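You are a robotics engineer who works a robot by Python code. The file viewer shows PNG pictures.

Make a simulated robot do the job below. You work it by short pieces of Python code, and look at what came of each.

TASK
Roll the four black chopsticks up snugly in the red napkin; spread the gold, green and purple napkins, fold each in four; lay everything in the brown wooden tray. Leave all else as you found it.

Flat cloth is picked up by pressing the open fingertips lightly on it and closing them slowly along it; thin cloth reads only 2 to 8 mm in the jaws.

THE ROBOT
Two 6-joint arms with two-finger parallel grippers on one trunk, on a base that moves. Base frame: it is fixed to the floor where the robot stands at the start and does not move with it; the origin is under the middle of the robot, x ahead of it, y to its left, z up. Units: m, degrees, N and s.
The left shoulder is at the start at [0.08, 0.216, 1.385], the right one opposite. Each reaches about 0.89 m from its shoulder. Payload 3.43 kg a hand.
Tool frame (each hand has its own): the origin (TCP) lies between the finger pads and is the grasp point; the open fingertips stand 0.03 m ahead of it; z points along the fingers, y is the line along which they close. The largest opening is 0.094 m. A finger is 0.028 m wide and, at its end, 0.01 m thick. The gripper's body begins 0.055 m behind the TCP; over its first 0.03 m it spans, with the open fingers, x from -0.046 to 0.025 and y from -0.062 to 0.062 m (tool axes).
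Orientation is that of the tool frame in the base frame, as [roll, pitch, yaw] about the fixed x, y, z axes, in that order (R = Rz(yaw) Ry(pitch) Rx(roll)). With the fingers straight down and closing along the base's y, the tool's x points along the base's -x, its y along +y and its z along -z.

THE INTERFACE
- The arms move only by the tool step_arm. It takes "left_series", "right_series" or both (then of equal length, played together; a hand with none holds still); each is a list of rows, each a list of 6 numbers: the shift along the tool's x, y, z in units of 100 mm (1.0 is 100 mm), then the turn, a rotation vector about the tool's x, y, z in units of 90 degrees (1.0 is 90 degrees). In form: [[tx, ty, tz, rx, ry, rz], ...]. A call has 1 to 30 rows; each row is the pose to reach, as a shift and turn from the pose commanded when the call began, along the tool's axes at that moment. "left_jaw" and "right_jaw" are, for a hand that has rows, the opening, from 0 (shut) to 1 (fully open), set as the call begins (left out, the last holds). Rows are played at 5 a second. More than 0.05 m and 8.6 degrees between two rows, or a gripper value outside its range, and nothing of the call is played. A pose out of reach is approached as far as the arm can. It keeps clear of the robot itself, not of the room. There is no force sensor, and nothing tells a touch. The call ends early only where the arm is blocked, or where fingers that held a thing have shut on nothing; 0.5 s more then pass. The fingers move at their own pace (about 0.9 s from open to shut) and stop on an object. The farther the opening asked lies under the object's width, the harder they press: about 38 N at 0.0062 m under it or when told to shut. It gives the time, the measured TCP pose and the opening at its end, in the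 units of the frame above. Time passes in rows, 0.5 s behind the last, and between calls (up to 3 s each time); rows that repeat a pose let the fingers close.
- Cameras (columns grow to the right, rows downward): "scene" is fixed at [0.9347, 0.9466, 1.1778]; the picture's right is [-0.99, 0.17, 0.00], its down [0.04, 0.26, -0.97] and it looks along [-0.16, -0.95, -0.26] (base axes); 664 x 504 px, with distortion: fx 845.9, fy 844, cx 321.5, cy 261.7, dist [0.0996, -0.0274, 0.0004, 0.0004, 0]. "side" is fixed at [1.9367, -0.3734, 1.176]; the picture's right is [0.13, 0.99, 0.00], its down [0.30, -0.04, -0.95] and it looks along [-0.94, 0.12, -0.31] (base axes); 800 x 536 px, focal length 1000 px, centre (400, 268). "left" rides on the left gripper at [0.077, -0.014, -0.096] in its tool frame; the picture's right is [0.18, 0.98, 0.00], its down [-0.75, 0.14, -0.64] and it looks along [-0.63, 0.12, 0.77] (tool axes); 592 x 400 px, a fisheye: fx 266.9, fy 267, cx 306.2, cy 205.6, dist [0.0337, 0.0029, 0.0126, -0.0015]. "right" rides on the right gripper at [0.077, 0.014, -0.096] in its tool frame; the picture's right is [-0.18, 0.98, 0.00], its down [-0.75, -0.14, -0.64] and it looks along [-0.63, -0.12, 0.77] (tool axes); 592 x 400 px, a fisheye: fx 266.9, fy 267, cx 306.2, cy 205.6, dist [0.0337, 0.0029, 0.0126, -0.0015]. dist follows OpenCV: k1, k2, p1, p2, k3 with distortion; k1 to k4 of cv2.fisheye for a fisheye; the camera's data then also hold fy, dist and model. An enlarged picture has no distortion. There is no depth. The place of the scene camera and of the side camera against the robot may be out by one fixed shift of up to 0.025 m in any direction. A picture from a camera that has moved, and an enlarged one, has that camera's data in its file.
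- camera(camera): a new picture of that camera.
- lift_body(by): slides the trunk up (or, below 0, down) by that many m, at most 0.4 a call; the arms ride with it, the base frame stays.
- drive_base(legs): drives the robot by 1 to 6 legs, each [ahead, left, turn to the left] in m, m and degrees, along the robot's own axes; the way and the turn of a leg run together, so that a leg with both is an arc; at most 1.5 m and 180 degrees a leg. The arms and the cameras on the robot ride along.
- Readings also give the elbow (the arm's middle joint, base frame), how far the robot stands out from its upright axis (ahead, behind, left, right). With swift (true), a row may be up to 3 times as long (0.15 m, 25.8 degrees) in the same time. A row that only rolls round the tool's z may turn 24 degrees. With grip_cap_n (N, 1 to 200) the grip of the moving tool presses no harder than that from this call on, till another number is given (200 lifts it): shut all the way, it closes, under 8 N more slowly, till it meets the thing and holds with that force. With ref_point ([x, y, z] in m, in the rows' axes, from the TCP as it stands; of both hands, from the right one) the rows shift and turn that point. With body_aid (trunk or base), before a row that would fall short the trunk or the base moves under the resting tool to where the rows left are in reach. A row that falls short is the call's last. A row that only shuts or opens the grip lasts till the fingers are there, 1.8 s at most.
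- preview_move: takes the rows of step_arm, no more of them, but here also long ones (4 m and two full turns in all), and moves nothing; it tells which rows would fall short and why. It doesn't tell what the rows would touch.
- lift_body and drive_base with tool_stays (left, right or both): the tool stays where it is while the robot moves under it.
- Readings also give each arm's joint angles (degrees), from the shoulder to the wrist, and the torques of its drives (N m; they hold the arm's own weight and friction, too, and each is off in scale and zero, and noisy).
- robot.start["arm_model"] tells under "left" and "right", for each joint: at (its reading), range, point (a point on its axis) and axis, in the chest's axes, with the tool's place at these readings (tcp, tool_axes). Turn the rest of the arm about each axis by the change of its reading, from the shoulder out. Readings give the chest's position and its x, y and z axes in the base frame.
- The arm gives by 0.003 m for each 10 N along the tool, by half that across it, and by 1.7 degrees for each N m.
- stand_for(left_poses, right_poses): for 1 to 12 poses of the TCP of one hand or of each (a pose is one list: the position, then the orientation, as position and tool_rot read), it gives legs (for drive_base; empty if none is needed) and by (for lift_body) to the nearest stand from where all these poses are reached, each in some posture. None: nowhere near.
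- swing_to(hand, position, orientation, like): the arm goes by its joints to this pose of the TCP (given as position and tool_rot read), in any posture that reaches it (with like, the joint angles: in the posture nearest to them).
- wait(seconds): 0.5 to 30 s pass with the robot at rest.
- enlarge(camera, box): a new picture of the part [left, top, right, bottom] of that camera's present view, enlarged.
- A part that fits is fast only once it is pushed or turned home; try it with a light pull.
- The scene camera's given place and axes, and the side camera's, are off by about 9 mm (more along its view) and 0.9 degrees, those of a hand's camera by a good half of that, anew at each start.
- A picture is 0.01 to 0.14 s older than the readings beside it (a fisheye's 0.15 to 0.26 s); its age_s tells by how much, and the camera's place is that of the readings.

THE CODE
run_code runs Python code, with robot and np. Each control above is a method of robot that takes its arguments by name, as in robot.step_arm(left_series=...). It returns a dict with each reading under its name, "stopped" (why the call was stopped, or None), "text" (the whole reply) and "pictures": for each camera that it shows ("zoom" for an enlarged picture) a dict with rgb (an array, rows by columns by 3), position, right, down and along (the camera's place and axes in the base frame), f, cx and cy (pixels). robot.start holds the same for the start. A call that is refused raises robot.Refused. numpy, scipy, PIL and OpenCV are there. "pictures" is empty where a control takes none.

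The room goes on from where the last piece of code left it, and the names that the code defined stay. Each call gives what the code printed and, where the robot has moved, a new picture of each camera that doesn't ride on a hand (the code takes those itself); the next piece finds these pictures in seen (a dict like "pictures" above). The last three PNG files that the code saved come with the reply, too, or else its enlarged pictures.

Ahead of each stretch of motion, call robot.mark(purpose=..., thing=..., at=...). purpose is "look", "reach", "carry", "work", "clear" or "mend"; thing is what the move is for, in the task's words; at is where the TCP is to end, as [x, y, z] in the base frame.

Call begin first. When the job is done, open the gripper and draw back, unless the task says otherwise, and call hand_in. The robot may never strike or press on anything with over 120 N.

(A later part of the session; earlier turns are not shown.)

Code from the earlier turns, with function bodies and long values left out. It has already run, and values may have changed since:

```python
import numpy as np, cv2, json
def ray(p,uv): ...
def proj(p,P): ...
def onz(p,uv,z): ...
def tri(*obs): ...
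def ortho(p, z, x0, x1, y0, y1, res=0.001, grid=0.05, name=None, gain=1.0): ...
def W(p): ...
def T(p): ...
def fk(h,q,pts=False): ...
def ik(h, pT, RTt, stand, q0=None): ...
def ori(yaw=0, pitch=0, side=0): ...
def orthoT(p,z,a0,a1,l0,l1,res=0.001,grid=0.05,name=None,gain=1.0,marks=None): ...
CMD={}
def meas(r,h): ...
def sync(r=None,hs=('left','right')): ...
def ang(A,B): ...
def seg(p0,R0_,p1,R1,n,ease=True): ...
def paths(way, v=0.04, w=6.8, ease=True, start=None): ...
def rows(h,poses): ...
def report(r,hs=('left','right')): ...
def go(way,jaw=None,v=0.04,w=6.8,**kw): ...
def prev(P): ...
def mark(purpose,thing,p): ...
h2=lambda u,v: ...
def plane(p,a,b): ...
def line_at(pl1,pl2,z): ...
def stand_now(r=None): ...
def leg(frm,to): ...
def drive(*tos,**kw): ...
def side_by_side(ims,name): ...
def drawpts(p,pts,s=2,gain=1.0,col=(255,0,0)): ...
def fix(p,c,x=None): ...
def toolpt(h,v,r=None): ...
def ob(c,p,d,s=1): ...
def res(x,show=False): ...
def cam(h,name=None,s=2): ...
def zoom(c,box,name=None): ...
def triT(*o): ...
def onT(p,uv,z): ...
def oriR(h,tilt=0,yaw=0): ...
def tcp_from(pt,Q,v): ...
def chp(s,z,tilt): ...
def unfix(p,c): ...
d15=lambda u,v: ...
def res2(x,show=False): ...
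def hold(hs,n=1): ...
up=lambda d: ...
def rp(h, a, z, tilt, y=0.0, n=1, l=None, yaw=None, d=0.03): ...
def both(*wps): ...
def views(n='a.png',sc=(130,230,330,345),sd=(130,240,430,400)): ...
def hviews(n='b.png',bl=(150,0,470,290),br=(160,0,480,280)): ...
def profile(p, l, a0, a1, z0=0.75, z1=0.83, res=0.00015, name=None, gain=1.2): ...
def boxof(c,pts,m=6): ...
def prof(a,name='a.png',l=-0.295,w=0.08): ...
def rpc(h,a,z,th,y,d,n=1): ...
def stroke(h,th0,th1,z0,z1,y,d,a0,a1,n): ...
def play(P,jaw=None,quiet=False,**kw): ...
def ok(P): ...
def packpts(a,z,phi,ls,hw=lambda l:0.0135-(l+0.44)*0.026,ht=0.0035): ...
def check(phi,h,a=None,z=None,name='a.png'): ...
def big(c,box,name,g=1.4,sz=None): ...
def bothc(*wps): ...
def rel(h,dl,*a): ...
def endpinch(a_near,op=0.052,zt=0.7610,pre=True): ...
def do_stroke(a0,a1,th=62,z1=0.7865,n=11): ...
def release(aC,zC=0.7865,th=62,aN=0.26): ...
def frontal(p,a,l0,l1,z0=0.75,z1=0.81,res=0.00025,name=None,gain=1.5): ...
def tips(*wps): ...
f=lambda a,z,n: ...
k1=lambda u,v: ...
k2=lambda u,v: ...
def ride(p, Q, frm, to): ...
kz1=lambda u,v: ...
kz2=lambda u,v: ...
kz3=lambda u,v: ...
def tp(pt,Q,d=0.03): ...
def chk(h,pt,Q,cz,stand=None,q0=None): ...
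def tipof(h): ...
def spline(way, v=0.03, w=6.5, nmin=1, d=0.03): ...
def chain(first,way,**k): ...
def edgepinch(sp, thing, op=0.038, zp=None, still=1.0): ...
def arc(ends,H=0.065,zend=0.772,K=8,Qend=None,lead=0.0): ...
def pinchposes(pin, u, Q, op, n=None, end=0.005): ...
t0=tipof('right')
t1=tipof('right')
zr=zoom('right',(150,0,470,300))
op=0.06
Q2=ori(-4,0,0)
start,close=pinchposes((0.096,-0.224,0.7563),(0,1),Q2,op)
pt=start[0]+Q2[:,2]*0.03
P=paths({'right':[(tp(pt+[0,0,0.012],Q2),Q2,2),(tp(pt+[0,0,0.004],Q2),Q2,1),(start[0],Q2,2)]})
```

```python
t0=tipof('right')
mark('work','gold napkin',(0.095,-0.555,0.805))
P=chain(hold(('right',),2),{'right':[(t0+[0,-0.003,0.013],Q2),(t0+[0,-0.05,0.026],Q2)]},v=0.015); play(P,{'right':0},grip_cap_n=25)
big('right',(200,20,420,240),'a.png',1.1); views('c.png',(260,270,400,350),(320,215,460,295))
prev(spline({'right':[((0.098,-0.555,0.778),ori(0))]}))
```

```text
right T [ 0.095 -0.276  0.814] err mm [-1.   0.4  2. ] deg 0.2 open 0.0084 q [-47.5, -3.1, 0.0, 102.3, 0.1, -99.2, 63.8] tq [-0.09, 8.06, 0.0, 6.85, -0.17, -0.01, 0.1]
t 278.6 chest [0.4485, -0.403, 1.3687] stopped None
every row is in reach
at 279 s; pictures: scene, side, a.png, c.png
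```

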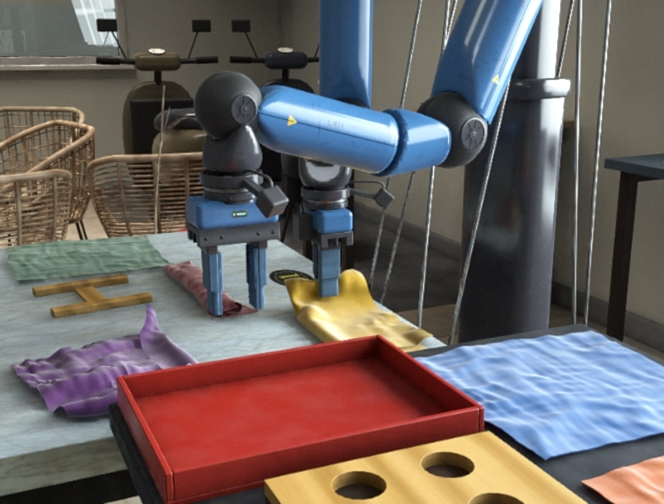

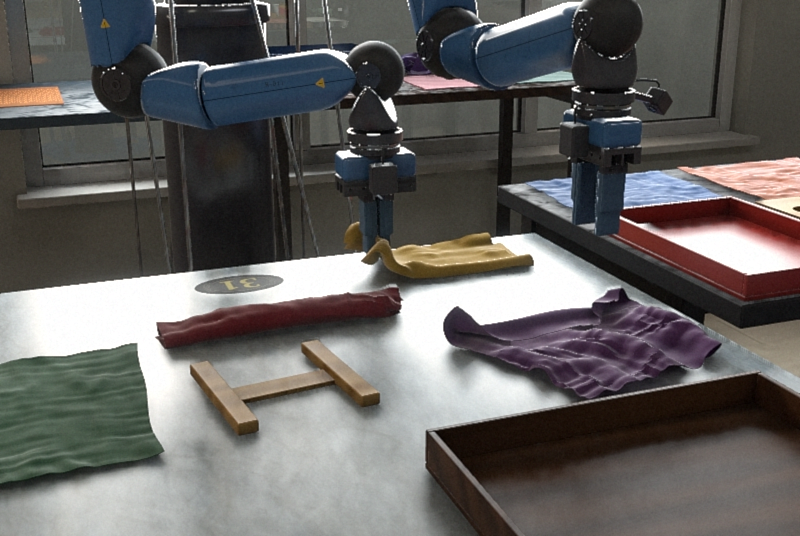

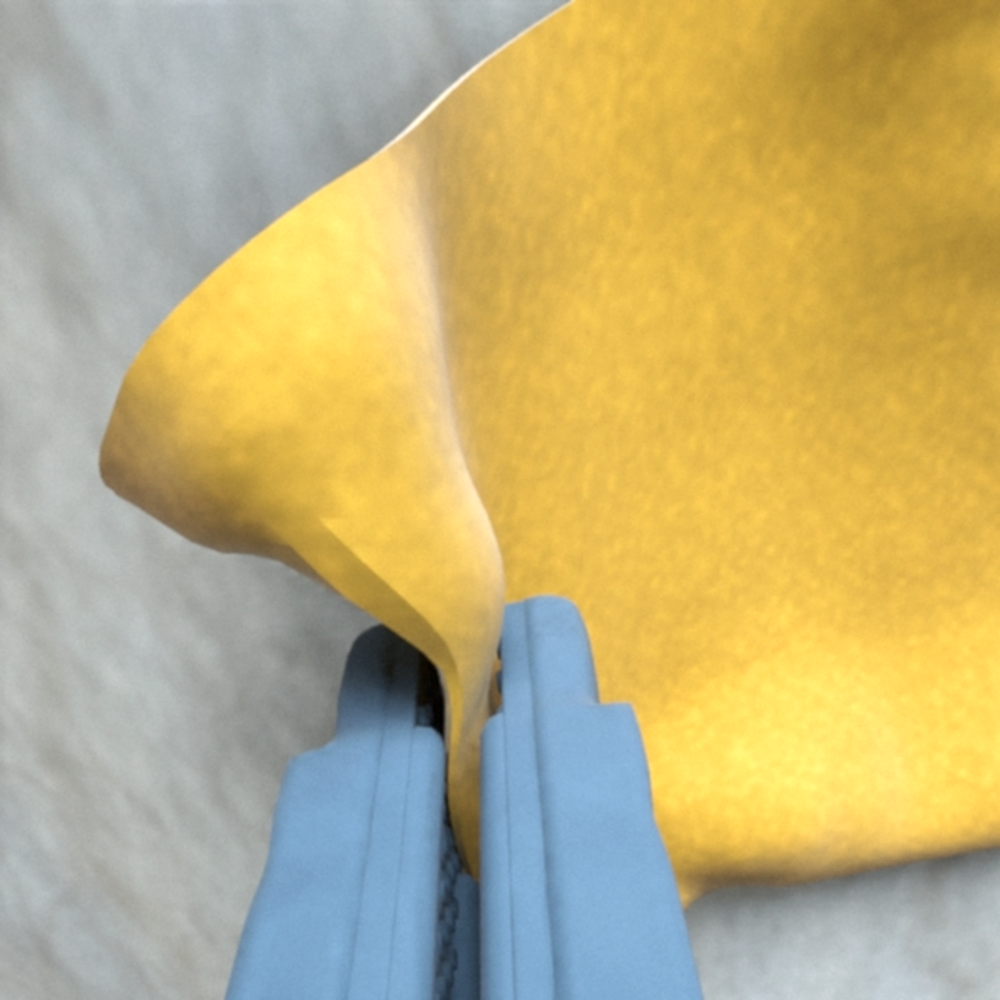

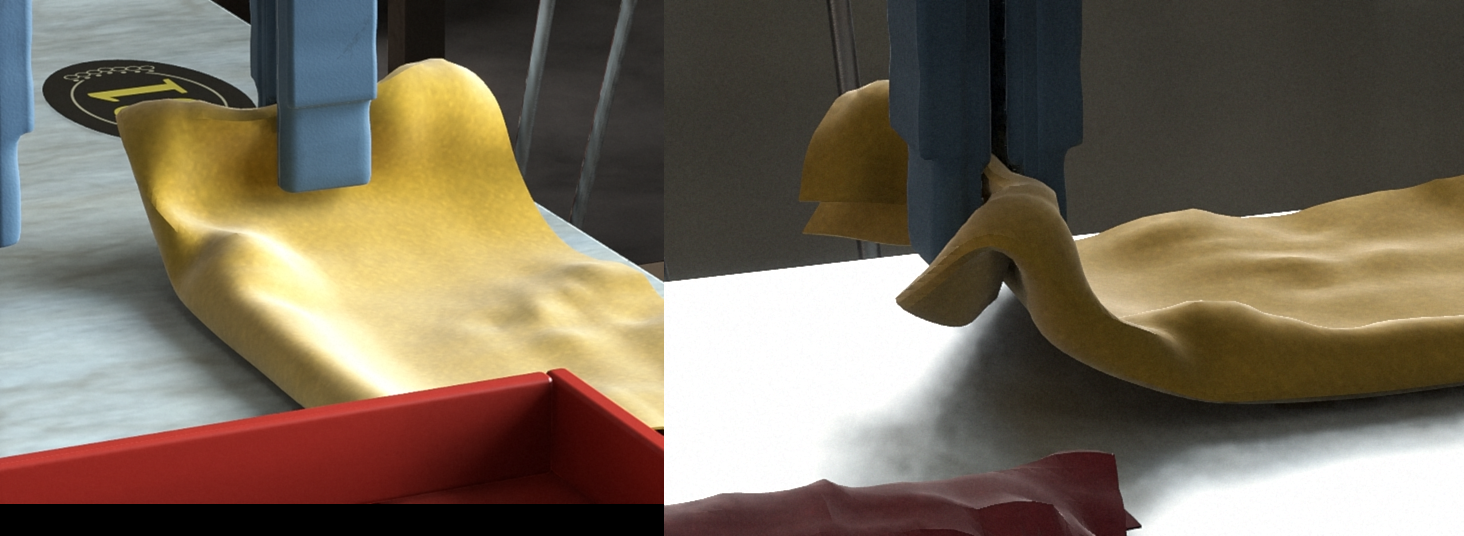

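```python
Q0=ori(0)
P=spline({'right':[((0.10,-0.40,0.779),ori(-2)),((0.103,-0.535,0.779),Q0)]},v=0.03); ok(P); play(P)
zr=zoom('right',(230,0,560,300)); orthoT(zr,0.763,-0.01,0.22,-0.58,-0.28,res=0.0003,grid=0.02,name='a.png'); views('c.png',(200,230,400,340),(160,215,460,350))
```

```text
right T [ 0.101 -0.535  0.81 ] err mm [-2.3  0.4  1.1] deg 0.4 open 0.0084 q [1.8, -28.4, 0.0, 121.9, 0.1, -93.8, 10.7] tq [-0.15, -0.45, 0.06, 6.83, -0.16, -0.07, 0.1]
t 281.2 chest [0.4483, -0.403, 1.3687] stopped None
at 281 s; pictures: scene, side, a.png, c.png
```

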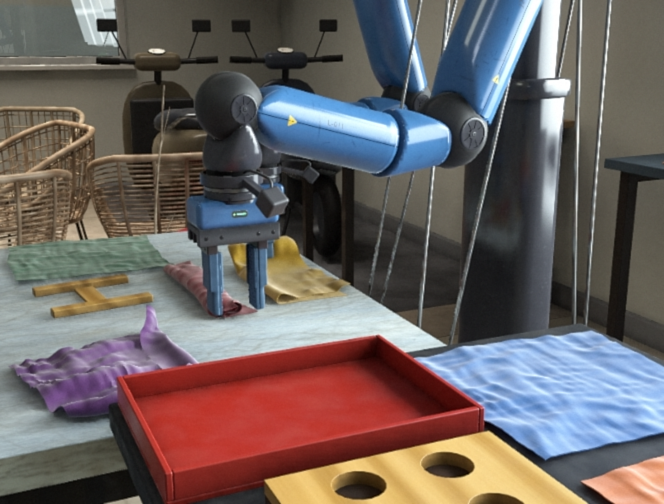

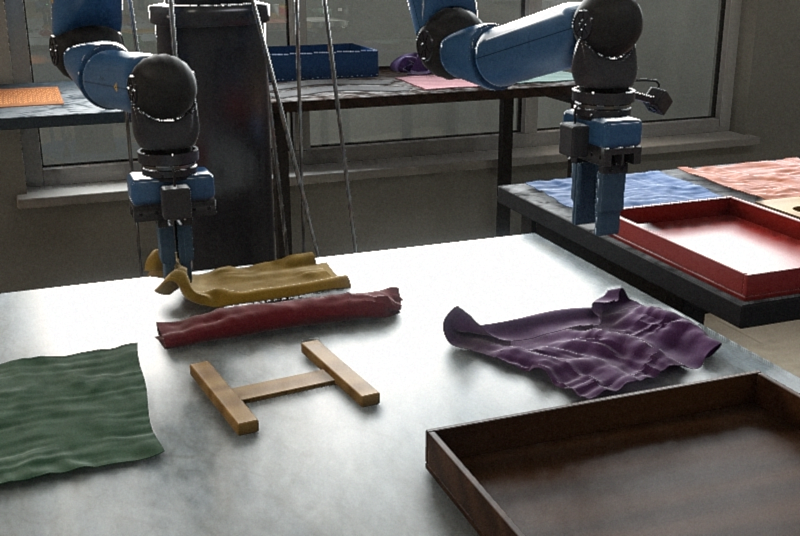

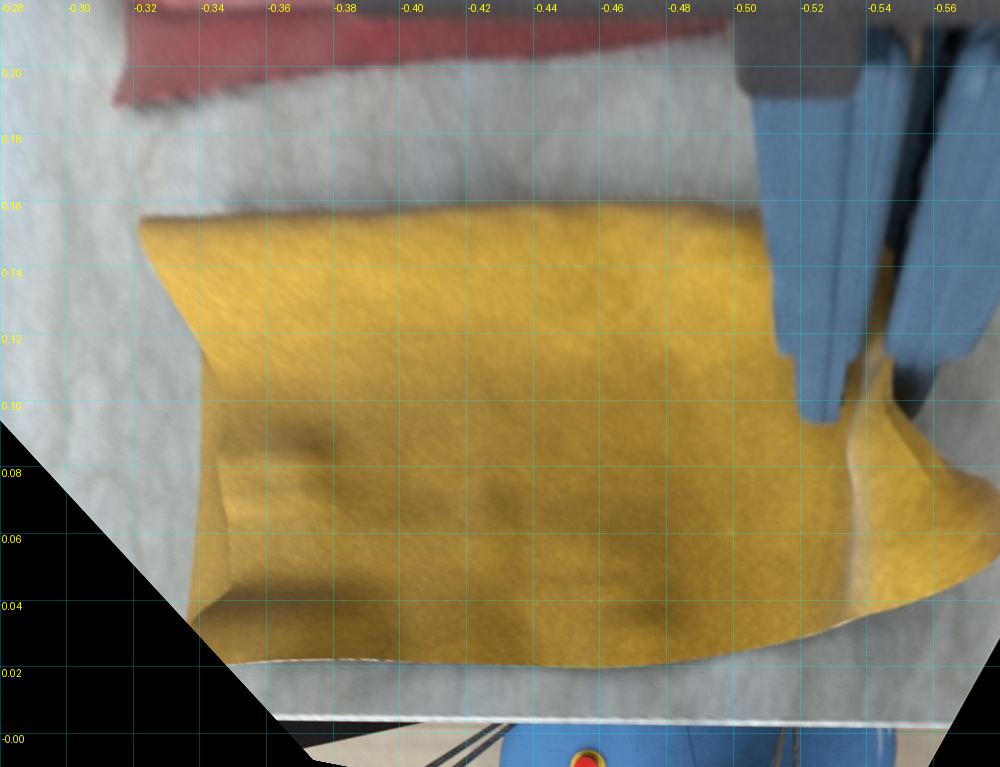

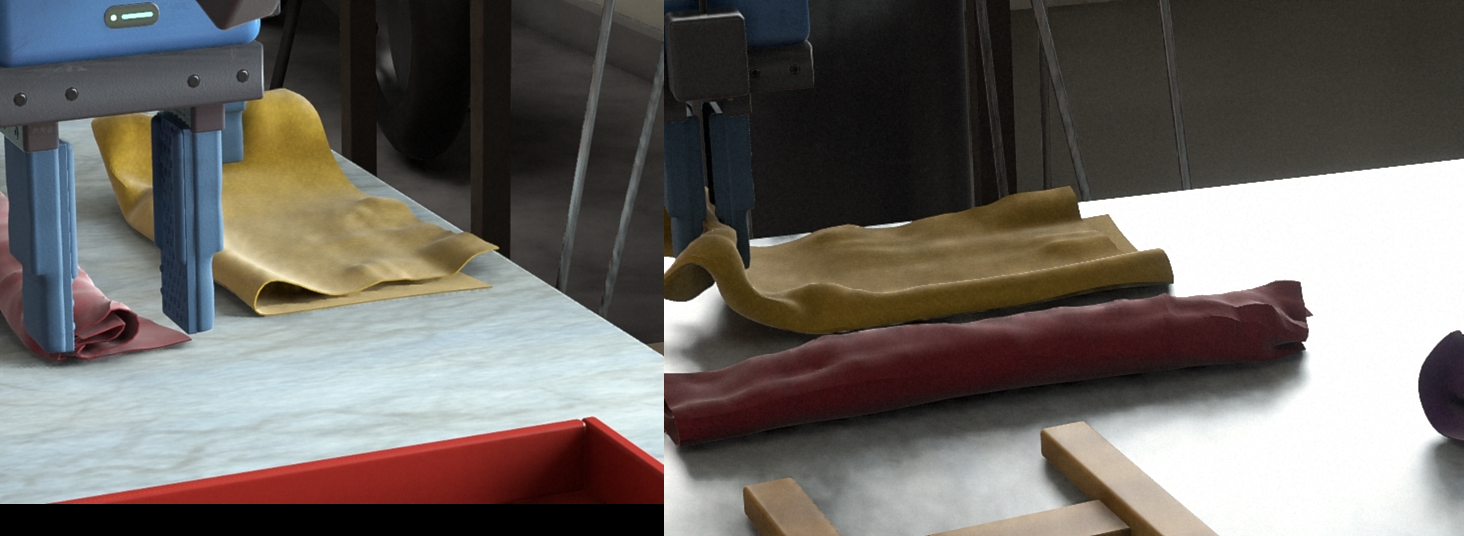

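```python
mark('work','gold napkin',(0.10,-0.395,0.80))
wp=[((0.102,-0.522,0.805),0),((0.101,-0.492,0.832),-4),((0.100,-0.455,0.840),-10),((0.099,-0.42,0.826),-16),((0.099,-0.400,0.795),-20)]
P=spline({'right':[(p,ori(0,0,s)) for p,s in wp]},v=0.016); print(len(P['right'])); ok(P); play(P)
zr=zoom('right',(130,0,500,300)); orthoT(zr,0.763,-0.01,0.22,-0.55,-0.27,res=0.0003,grid=0.02,name='a.png'); views('c.png',(200,230,400,340),(190,215,420,330))
```

```text
15
Traceback (most recent call last):
  File "code105", line 3, in <module>
    P=spline({'right':[(p,ori(0,0,s)) for p,s in wp]},v=0.016); print(len(P['right'])); ok(P); play(P)
                                                                                        ~~^^^
  File "code37", line 20, in ok
    if 'every row is in reach' not in t: raise RuntimeError(t)
                                         ^^^^^^^^^^^^^^^^^^^^^
RuntimeError: right hand would fall short: row 11, 12, 13 (row 11: joint 5 at its end (1 is at the shoulder); short by 0.015 m and 3.0 degrees; another posture of the arm reaches the last pose; with body_aid the robot looks for a place from which the rows are in reach)
at 281 s; pictures: scene, side
```

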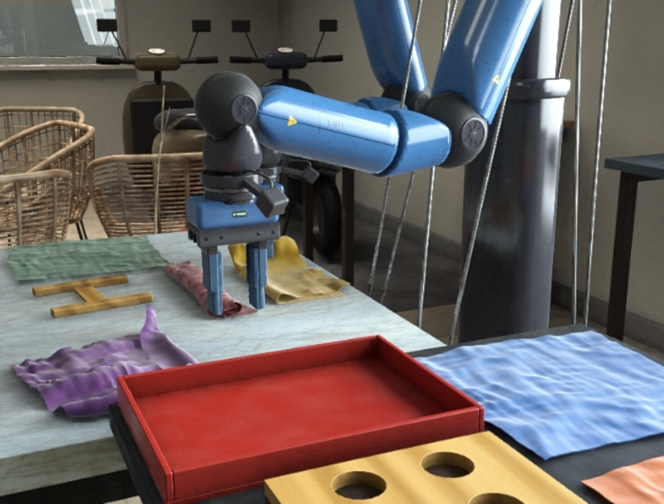

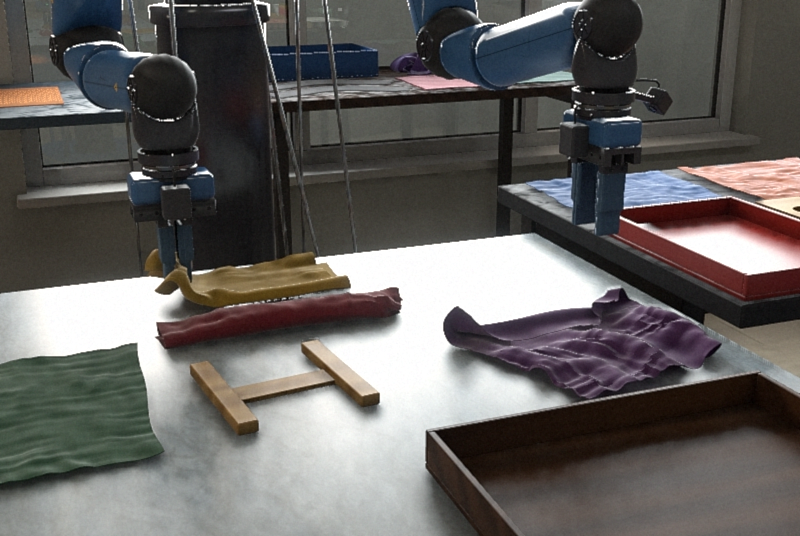

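```python
wp=[((0.102,-0.522,0.805),0),((0.101,-0.492,0.830),0),((0.100,-0.455,0.837),-2),((0.099,-0.42,0.824),-6),((0.099,-0.400,0.795),-12)]
P=spline({'right':[(p,ori(0,0,s)) for p,s in wp]},v=0.016); print(len(P['right'])); ok(P); play(P)
zr=zoom('right',(130,0,500,300)); orthoT(zr,0.763,-0.01,0.22,-0.55,-0.27,res=0.0003,grid=0.02,name='a.png'); views('c.png',(200,230,400,340),(190,215,420,330))
```

```text
14
right T [ 0.098 -0.393  0.826] err mm [-1.5  0.9  1.5] deg 0.6 open 0.0064 q [-39.2, -12.2, 0.0, 112.4, -7.6, -109.8, 49.6] tq [-0.15, 4.42, -0.12, 6.68, -0.31, -0.24, 0.06]
t 284.8 chest [0.4484, -0.4031, 1.3687] stopped None
at 285 s; pictures: scene, side, a.png, c.png
```

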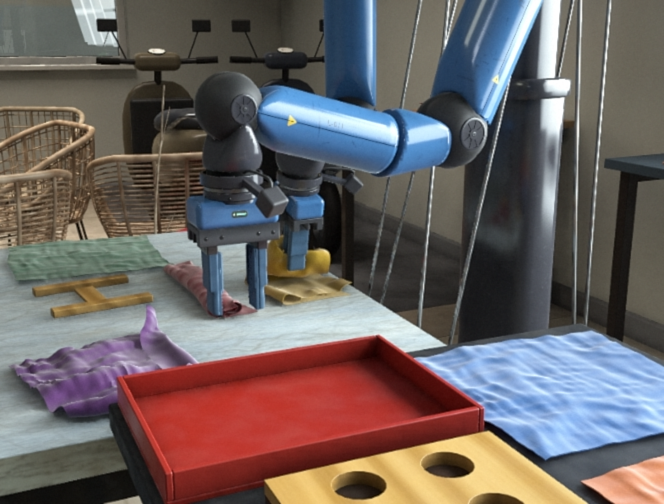

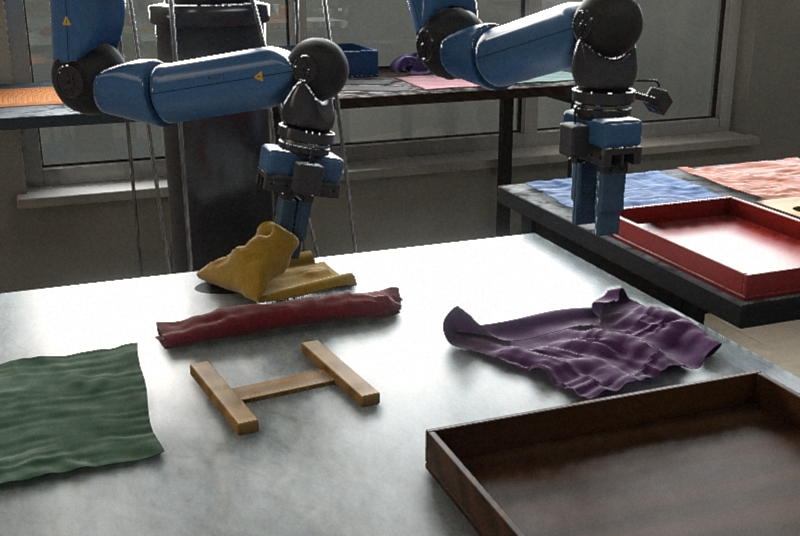

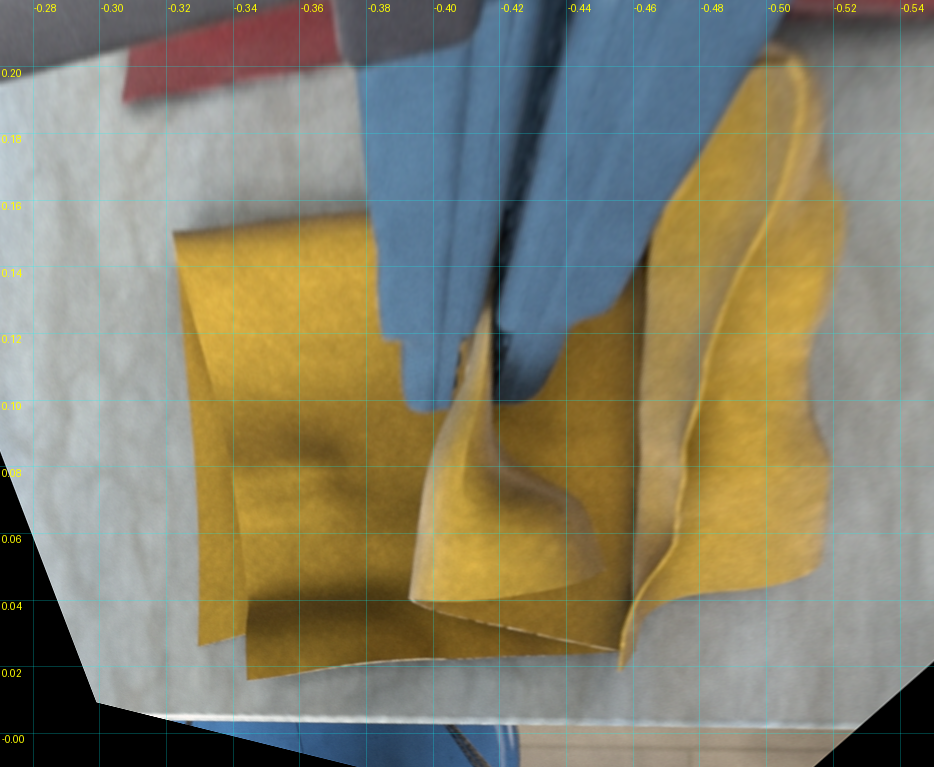

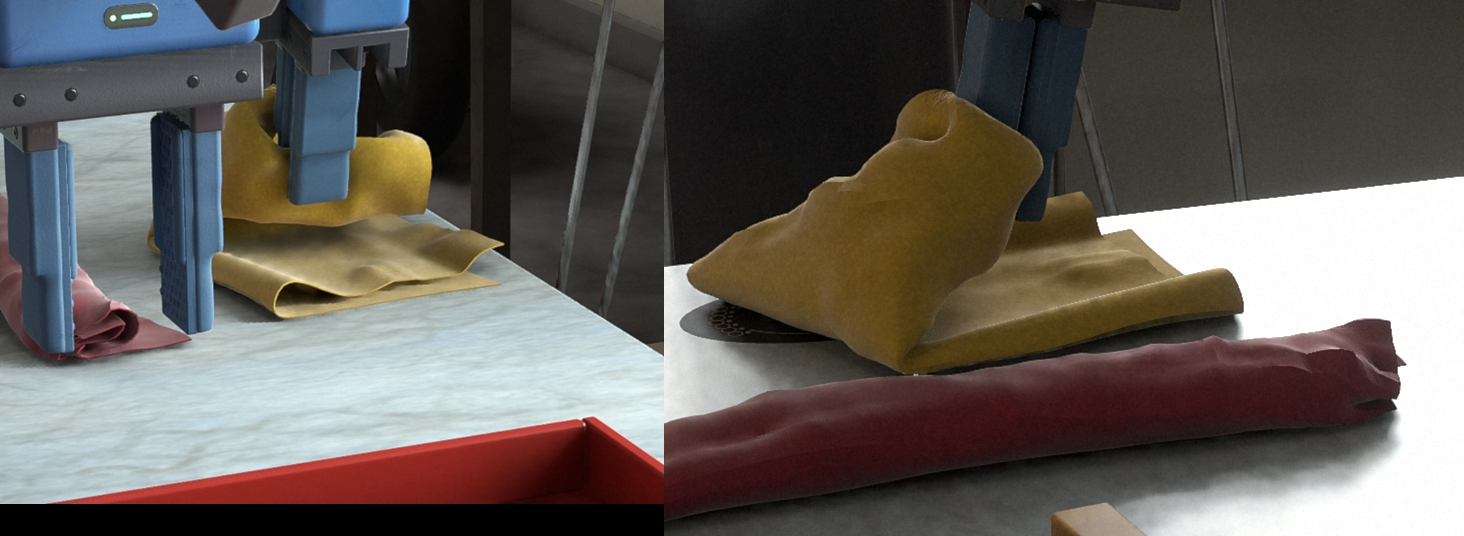

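```python
big('right',(90,0,430,340),'a.png',1.2); big('side',(185,205,365,315),'b.png',1.7); pl=cam('left','c.png')
```

```text
at 285 s; pictures: a.png, b.png, c.png
```

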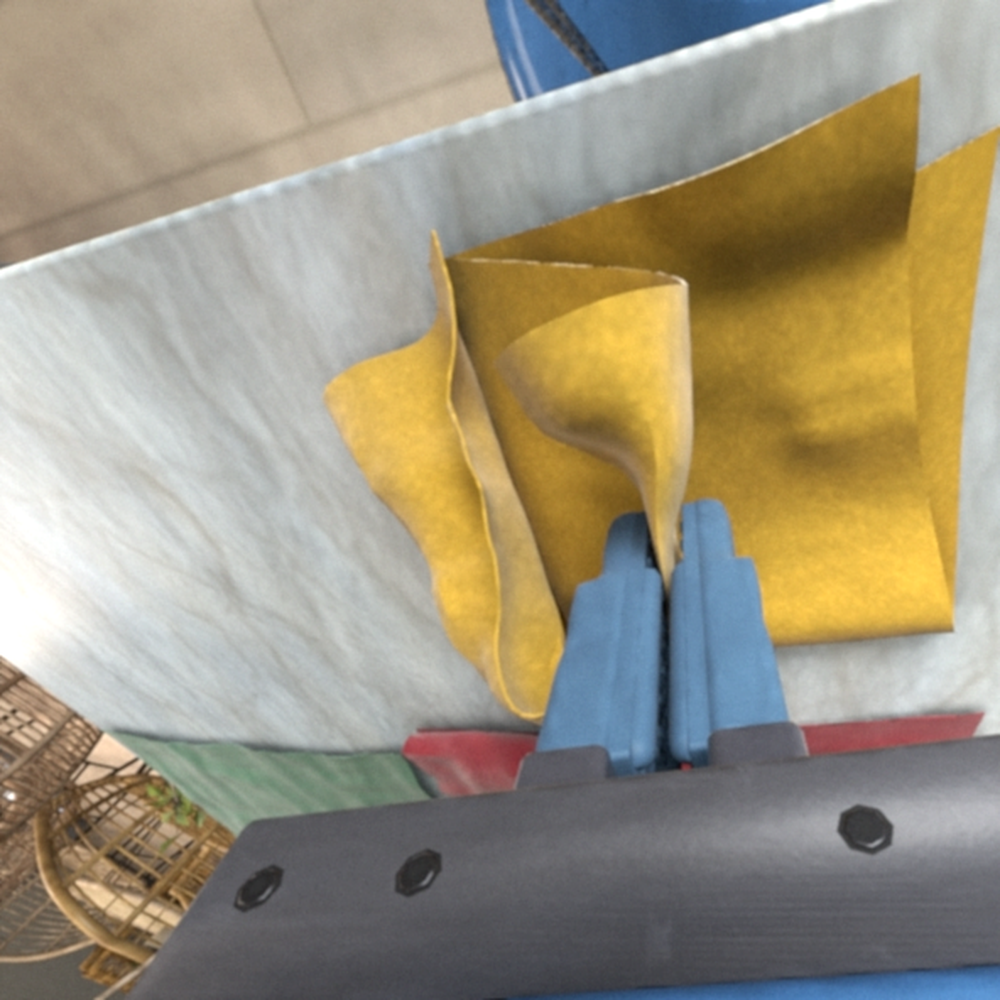

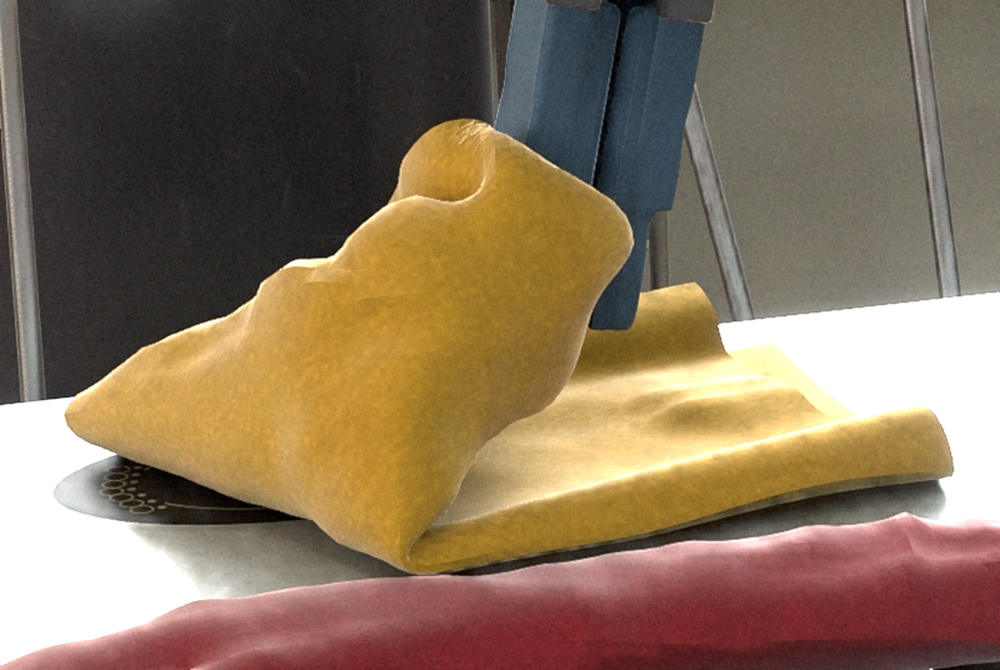

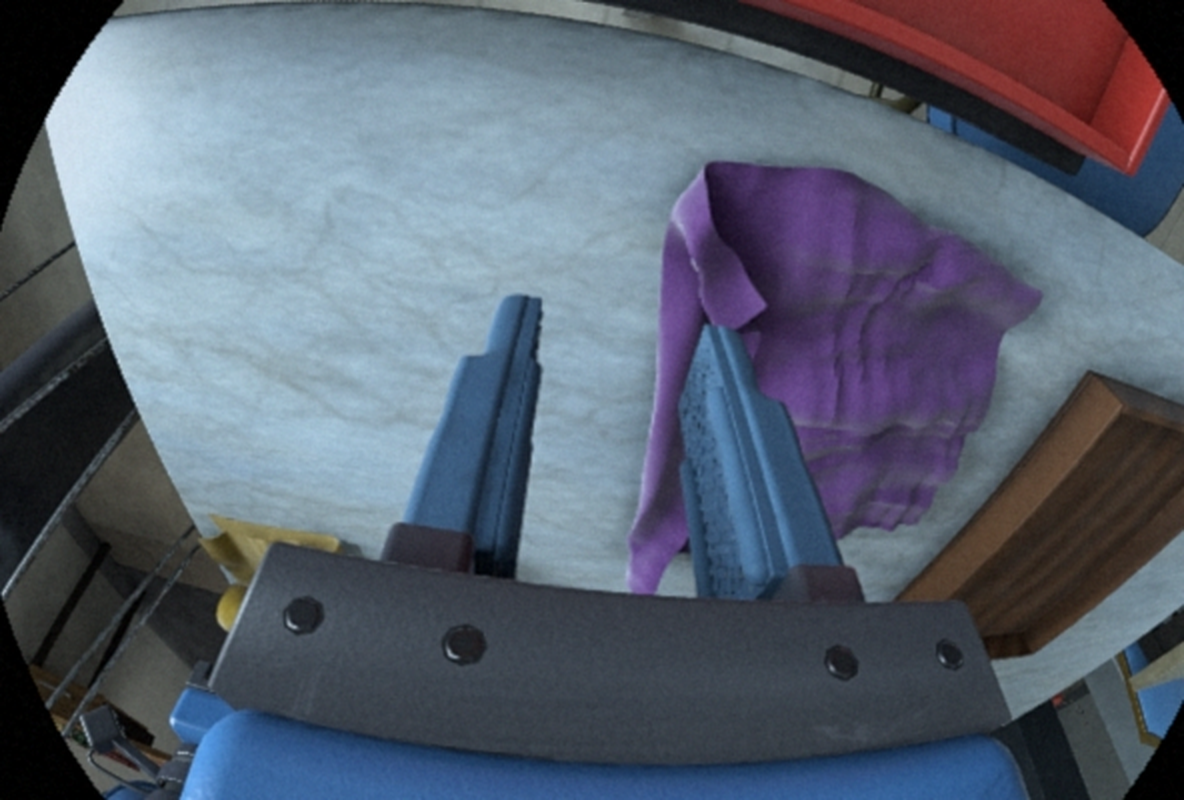

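```python
Qe=ori(0,0,-12)
P=spline({'right':[((0.097,-0.390,0.773),Qe)]},v=0.01); play(P,quiet=True)
big('side',(185,205,365,315),'b.png',1.7)
mark('clear','gold napkin',(0.09,-0.40,0.87))
P=chain(hold(('right',),3),{'right':[((0.097,-0.384,0.80),ori(0,0,-6)),((0.095,-0.392,0.835),ori(0,0,0))]},v=0.015); ok(P); play(P,{'right':0.028})
zr=big('right',(130,0,470,300),'a.png',1.2); views('c.png',(200,230,400,340),(190,215,420,330))
```

```text
right T [ 0.094 -0.392  0.866] err mm [-0.8  0.2  1.3] deg 0.4 open 0.0284 q [-33.7, -17.0, 0.0, 124.5, 0.2, -107.4, 46.2] tq [0.41, 2.7, 0.1, 7.24, 0.0, 0.13, 0.02]
t 289.0 chest [0.4485, -0.4029, 1.3687] stopped None
at 289 s; pictures: scene, side, b.png, a.png, c.png
```

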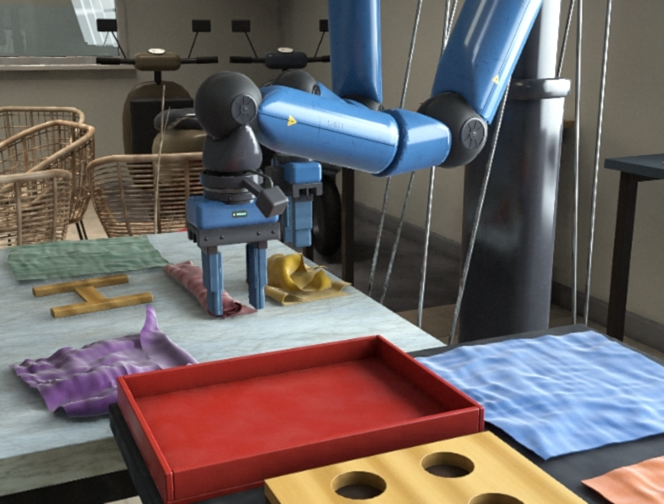

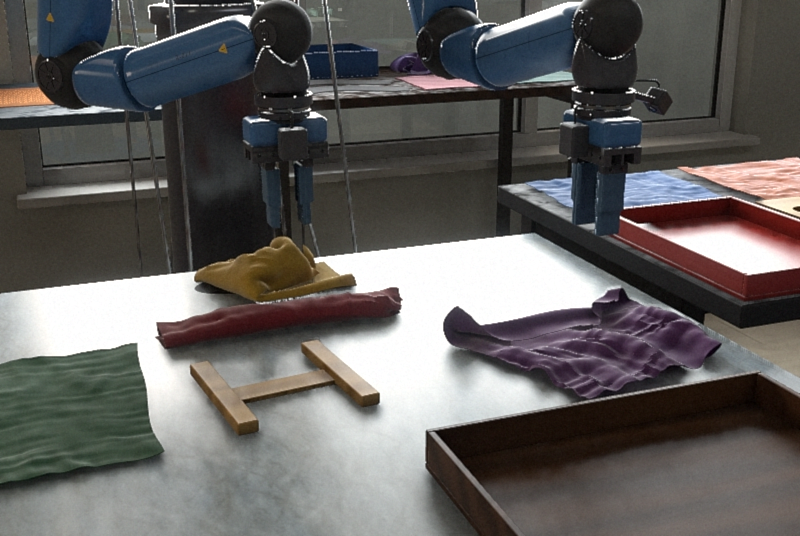

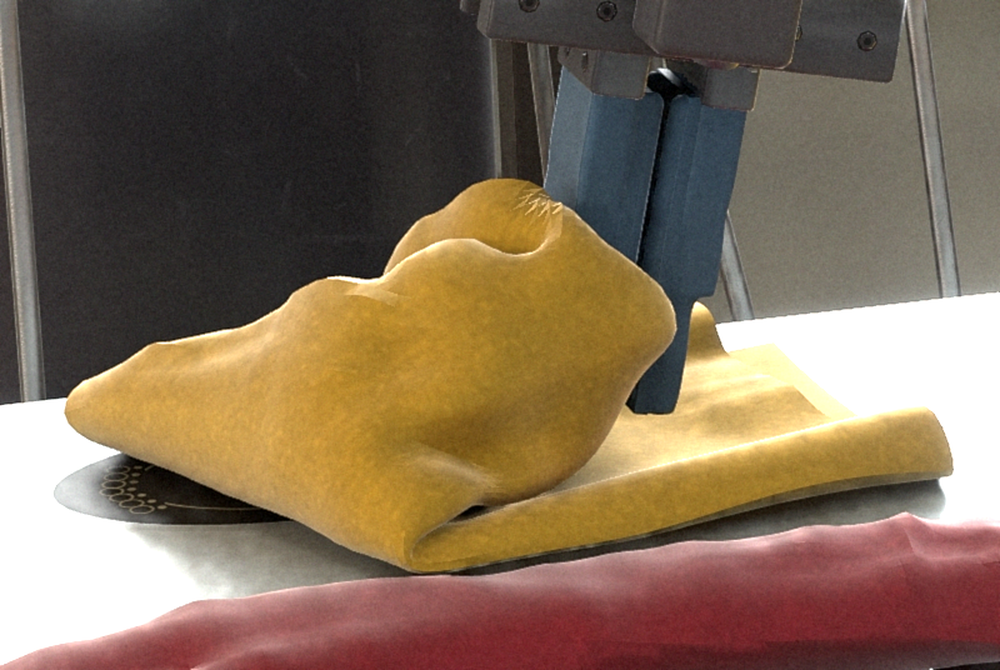

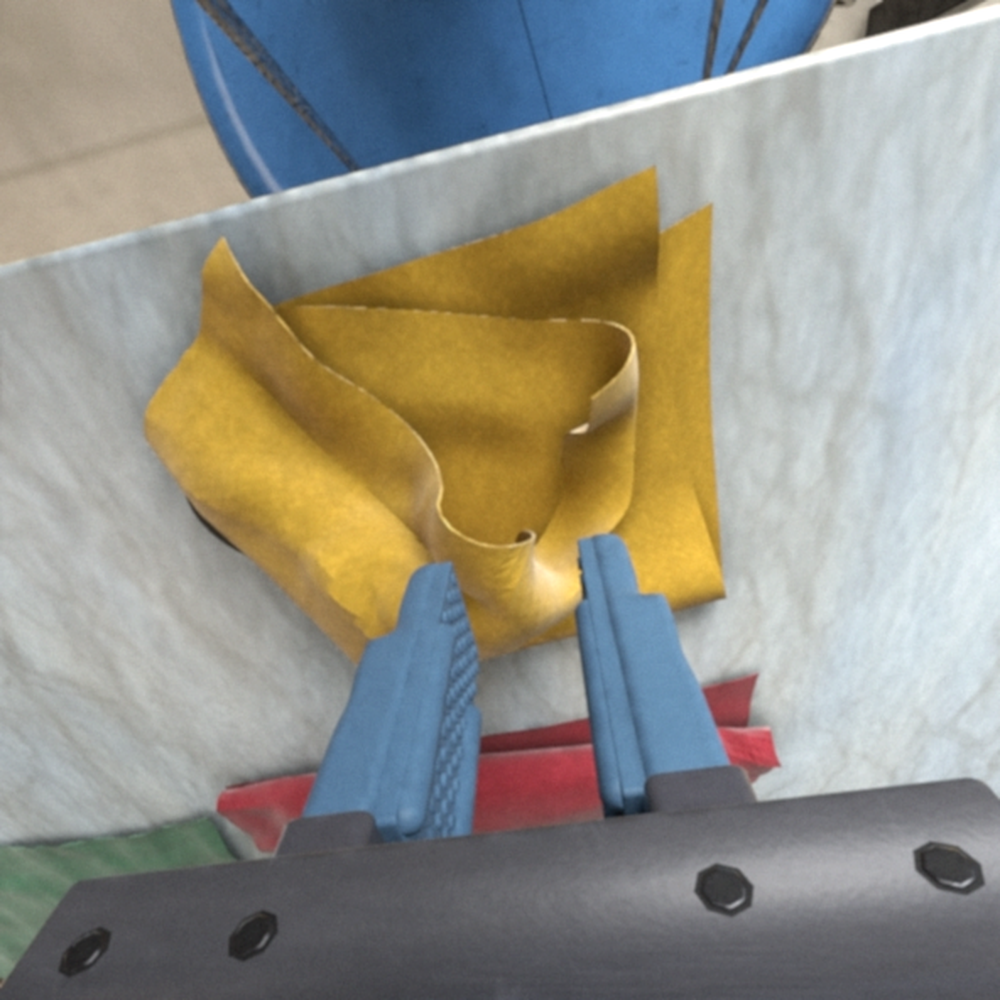

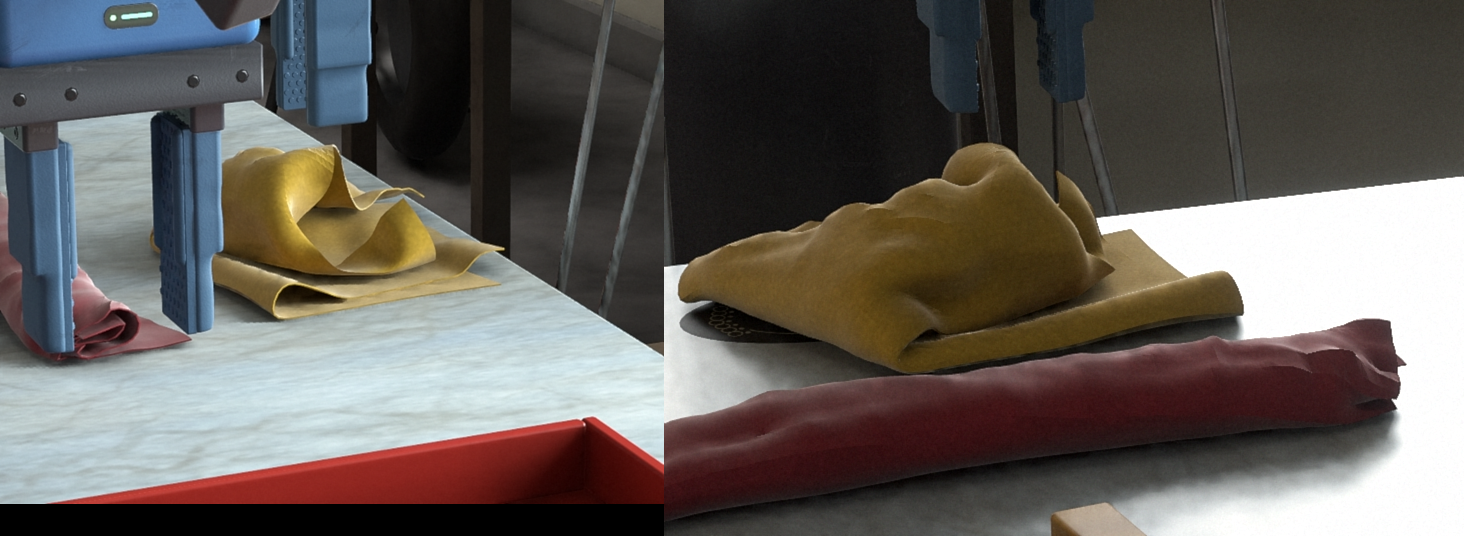

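```python
zs=big('scene',(255,240,365,315),'a.png',1.1); zd=big('side',(185,220,365,315),'b.png',1.8)
orthoT(zr,0.775,-0.01,0.22,-0.55,-0.27,res=0.0003,grid=0.02,name='c.png'); print(zr['rgb'].shape)
```

```text
(592, 592, 3)
at 289 s; pictures: a.png, b.png, c.png
```

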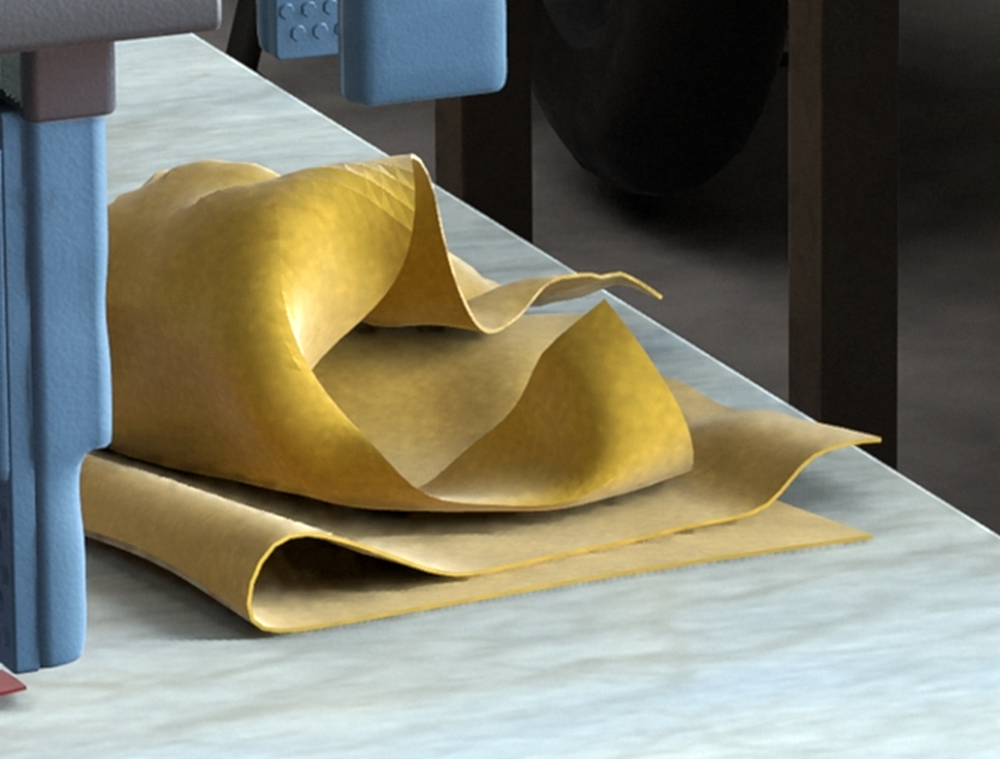

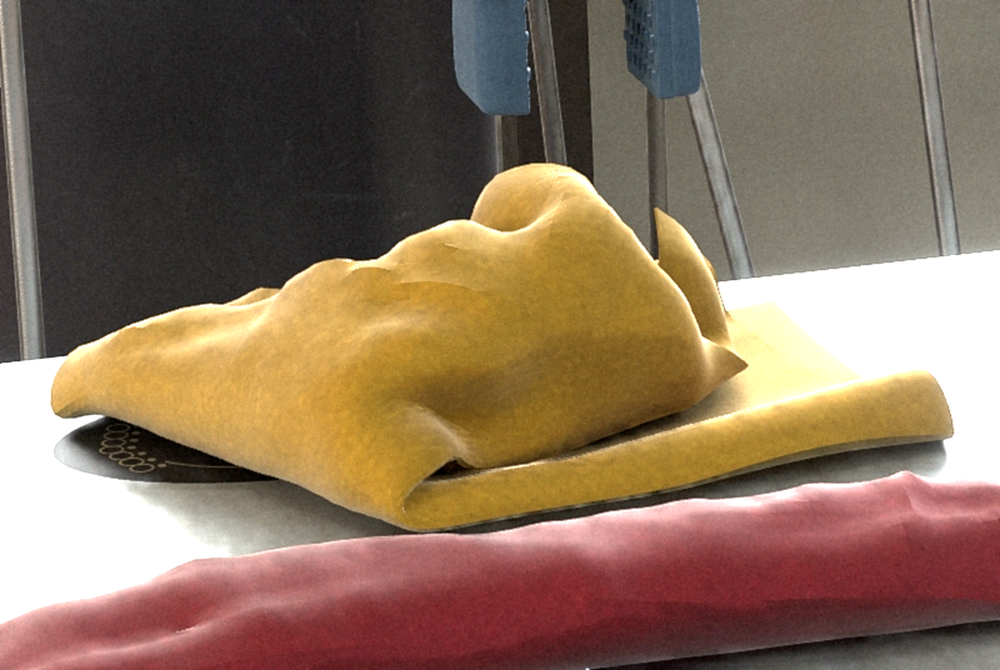

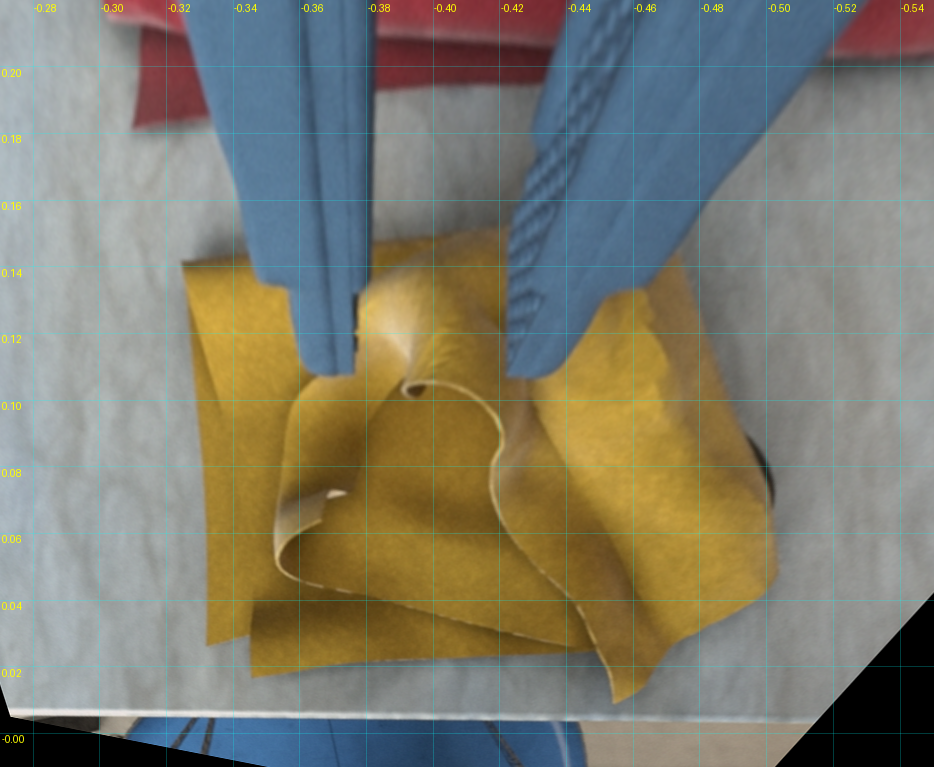

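```python
def K(z,u,v): k=z['rgb'].shape[1]/1000; return (z,(u*k,v*k))
print('outer corner',triT(K(zr,222,238),K(zs,662,297)))
print('outer edge kink',triT(K(zr,275,308),K(zs,560,275)),triT(K(zr,312,355),K(zs,487,333)))
print('funnel top',triT(K(zr,520,545),K(zs,415,156)))
print('inner corner',triT(K(zr,590,396),K(zs,605,298),K(zd,655,208)))
print('inner hem base near',triT(K(zr,625,325),K(zs,693,467)))
print('bottom corners',triT(K(zr,655,166),K(zs,882,440)),triT(K(zr,713,204),K(zs,872,537)),triT(K(zr,725,597),K(zs,252,600)))
for h,pt,Q in (('right',(0.035,-0.345,0.775),ori(0)),('right',(0.035,-0.345,0.775),ori(-45)),('right',(0.03,-0.455,0.775),ori(0)),('right',(0.03,-0.455,0.775),ori(-45)),('left',(0.04,-0.35,0.775),ori(0)),('left',(0.06,-0.37,0.775),ori(-45))):
    print(h,pt,chk(h,pt,Q,1.3687,stand_now())); print('   ',robot.preview_move(**{h+'_series':rows(h,[(tp(pt,Q),Q)])})['text'])
```

```text
outer corner (array([ 0.009, -0.457,  0.767]), [0.0002, 0.0002])
outer edge kink (array([ 0.029, -0.45 ,  0.775]), [0.0037, 0.0037]) (array([ 0.043, -0.449,  0.765]), [0.005, 0.005])
funnel top (array([ 0.086, -0.392,  0.819]), [0.0002, 0.0002])
inner corner (array([ 0.06 , -0.366,  0.797]), [0.0021, 0.0007, 0.0021])
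inner hem base near (array([ 0.049, -0.354,  0.767]), [0.0002, 0.0002])
bottom corners (array([ 0.017, -0.344,  0.771]), [0.0001, 0.0001]) (array([ 0.027, -0.327,  0.759]), [0.0001, 0.0001]) (array([ 0.147, -0.321,  0.766]), [0.0007, 0.0007])
right (0.035, -0.345, 0.775) (array([-52., -17., 114.,   0., -96.,  64.]), 0.0, array([-0.1 , -0.63,  1.01]))
    every row is in reach
right (0.035, -0.345, 0.775) (array([-52., -17., 114.,   0., -96., 109.]), 0.0, array([-0.1 , -0.63,  1.01]))
    every row is in reach
right (0.03, -0.455, 0.775) (array([-36., -33., 123.,   0., -91.,  48.]), 0.0, array([-0.18, -0.69,  1.04]))
    every row is in reach
right (0.03, -0.455, 0.775) (array([-36., -33., 123.,   0., -91.,  93.]), 0.0, array([-0.18, -0.69,  1.04]))
    every row is in reach
left (0.04, -0.35, 0.775) (array([-57., -11., 108.,   0., -97.,  45.]), 0.0, array([-0.19, -0.12,  1.01]))
    left hand would fall short: row 1 (row 1: the arm would meet the other arm; short by 0.07 m and 16.0 degrees; no clear posture reaches the last pose from here; it does with the base -0.071 m ahead and -0.071 to the left; it does with the tool turned by [-15.0, -4.0, 0.0] degrees about the base axes; with body_aid the robot looks for a place from which the rows are in reach)
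left (0.06, -0.37, 0.775) (array([-57.,  -6., 104.,   0., -98.,  -0.]), 0.0, array([-0.17, -0.14,  1.  ]))
    left hand would fall short: row 1 (row 1: the arm would meet the other arm; short by 0.091 m and 11.0 degrees; no clear posture reaches the last pose from here; it does with the base -0.071 m ahead and -0.071 to the left; it does with the tool turned by [-16.0, -26.0, 0.0] degrees about the base axes; with body_aid the robot looks for a place from which the rows are in reach)
at 289 s; pictures: scene, side
```

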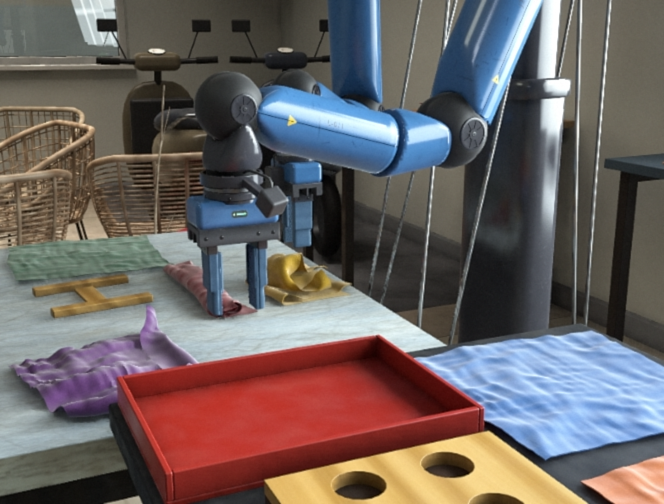

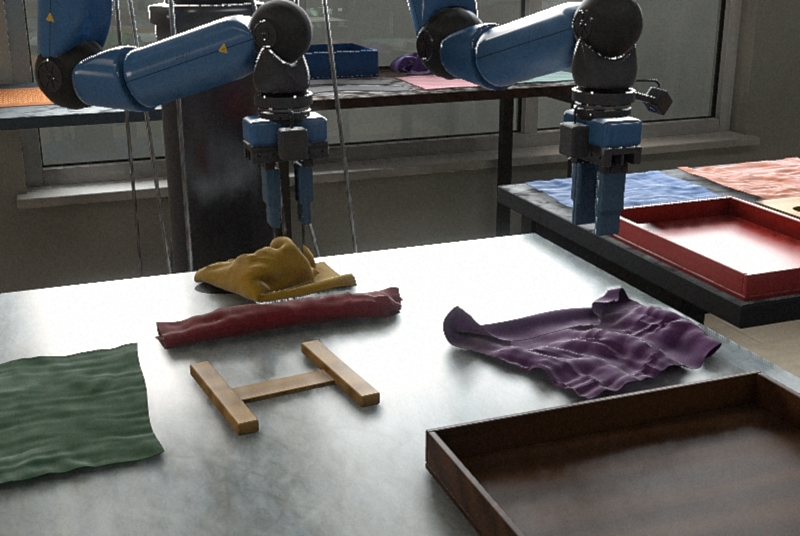

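```python
Qi=ori(-5,0,0); pi_=np.array([0.057,-0.361,0.781])
mark('mend','gold napkin',tp(pi_,Qi))
P=spline({'right':[((0.066,-0.366,0.825),Qi),(pi_+[0,0,0.02],Qi),(pi_,Qi)]},v=0.018); ok(P); play(P,{'right':0.034},quiet=True)
big('right',(200,60,420,280),'b.png',1.1)
play(hold(('right',),5),{'right':0},grip_cap_n=12)
big('right',(160,20,440,300),'a.png',1.1); big('scene',(255,240,365,315),'c.png',1.1)
```

```text
right T [ 0.056 -0.36   0.813] err mm [-0.8  0.9  1.8] deg 0.4 open 0.0016 q [-45.2, -17.6, 0.0, 115.3, 0.4, -97.8, 62.4] tq [0.12, 2.5, -0.04, 7.0, -0.1, 0.02, 0.06]
t 294.3 chest [0.4485, -0.4029, 1.3687] stopped None
at 294 s; pictures: scene, side, b.png, a.png, c.png
```

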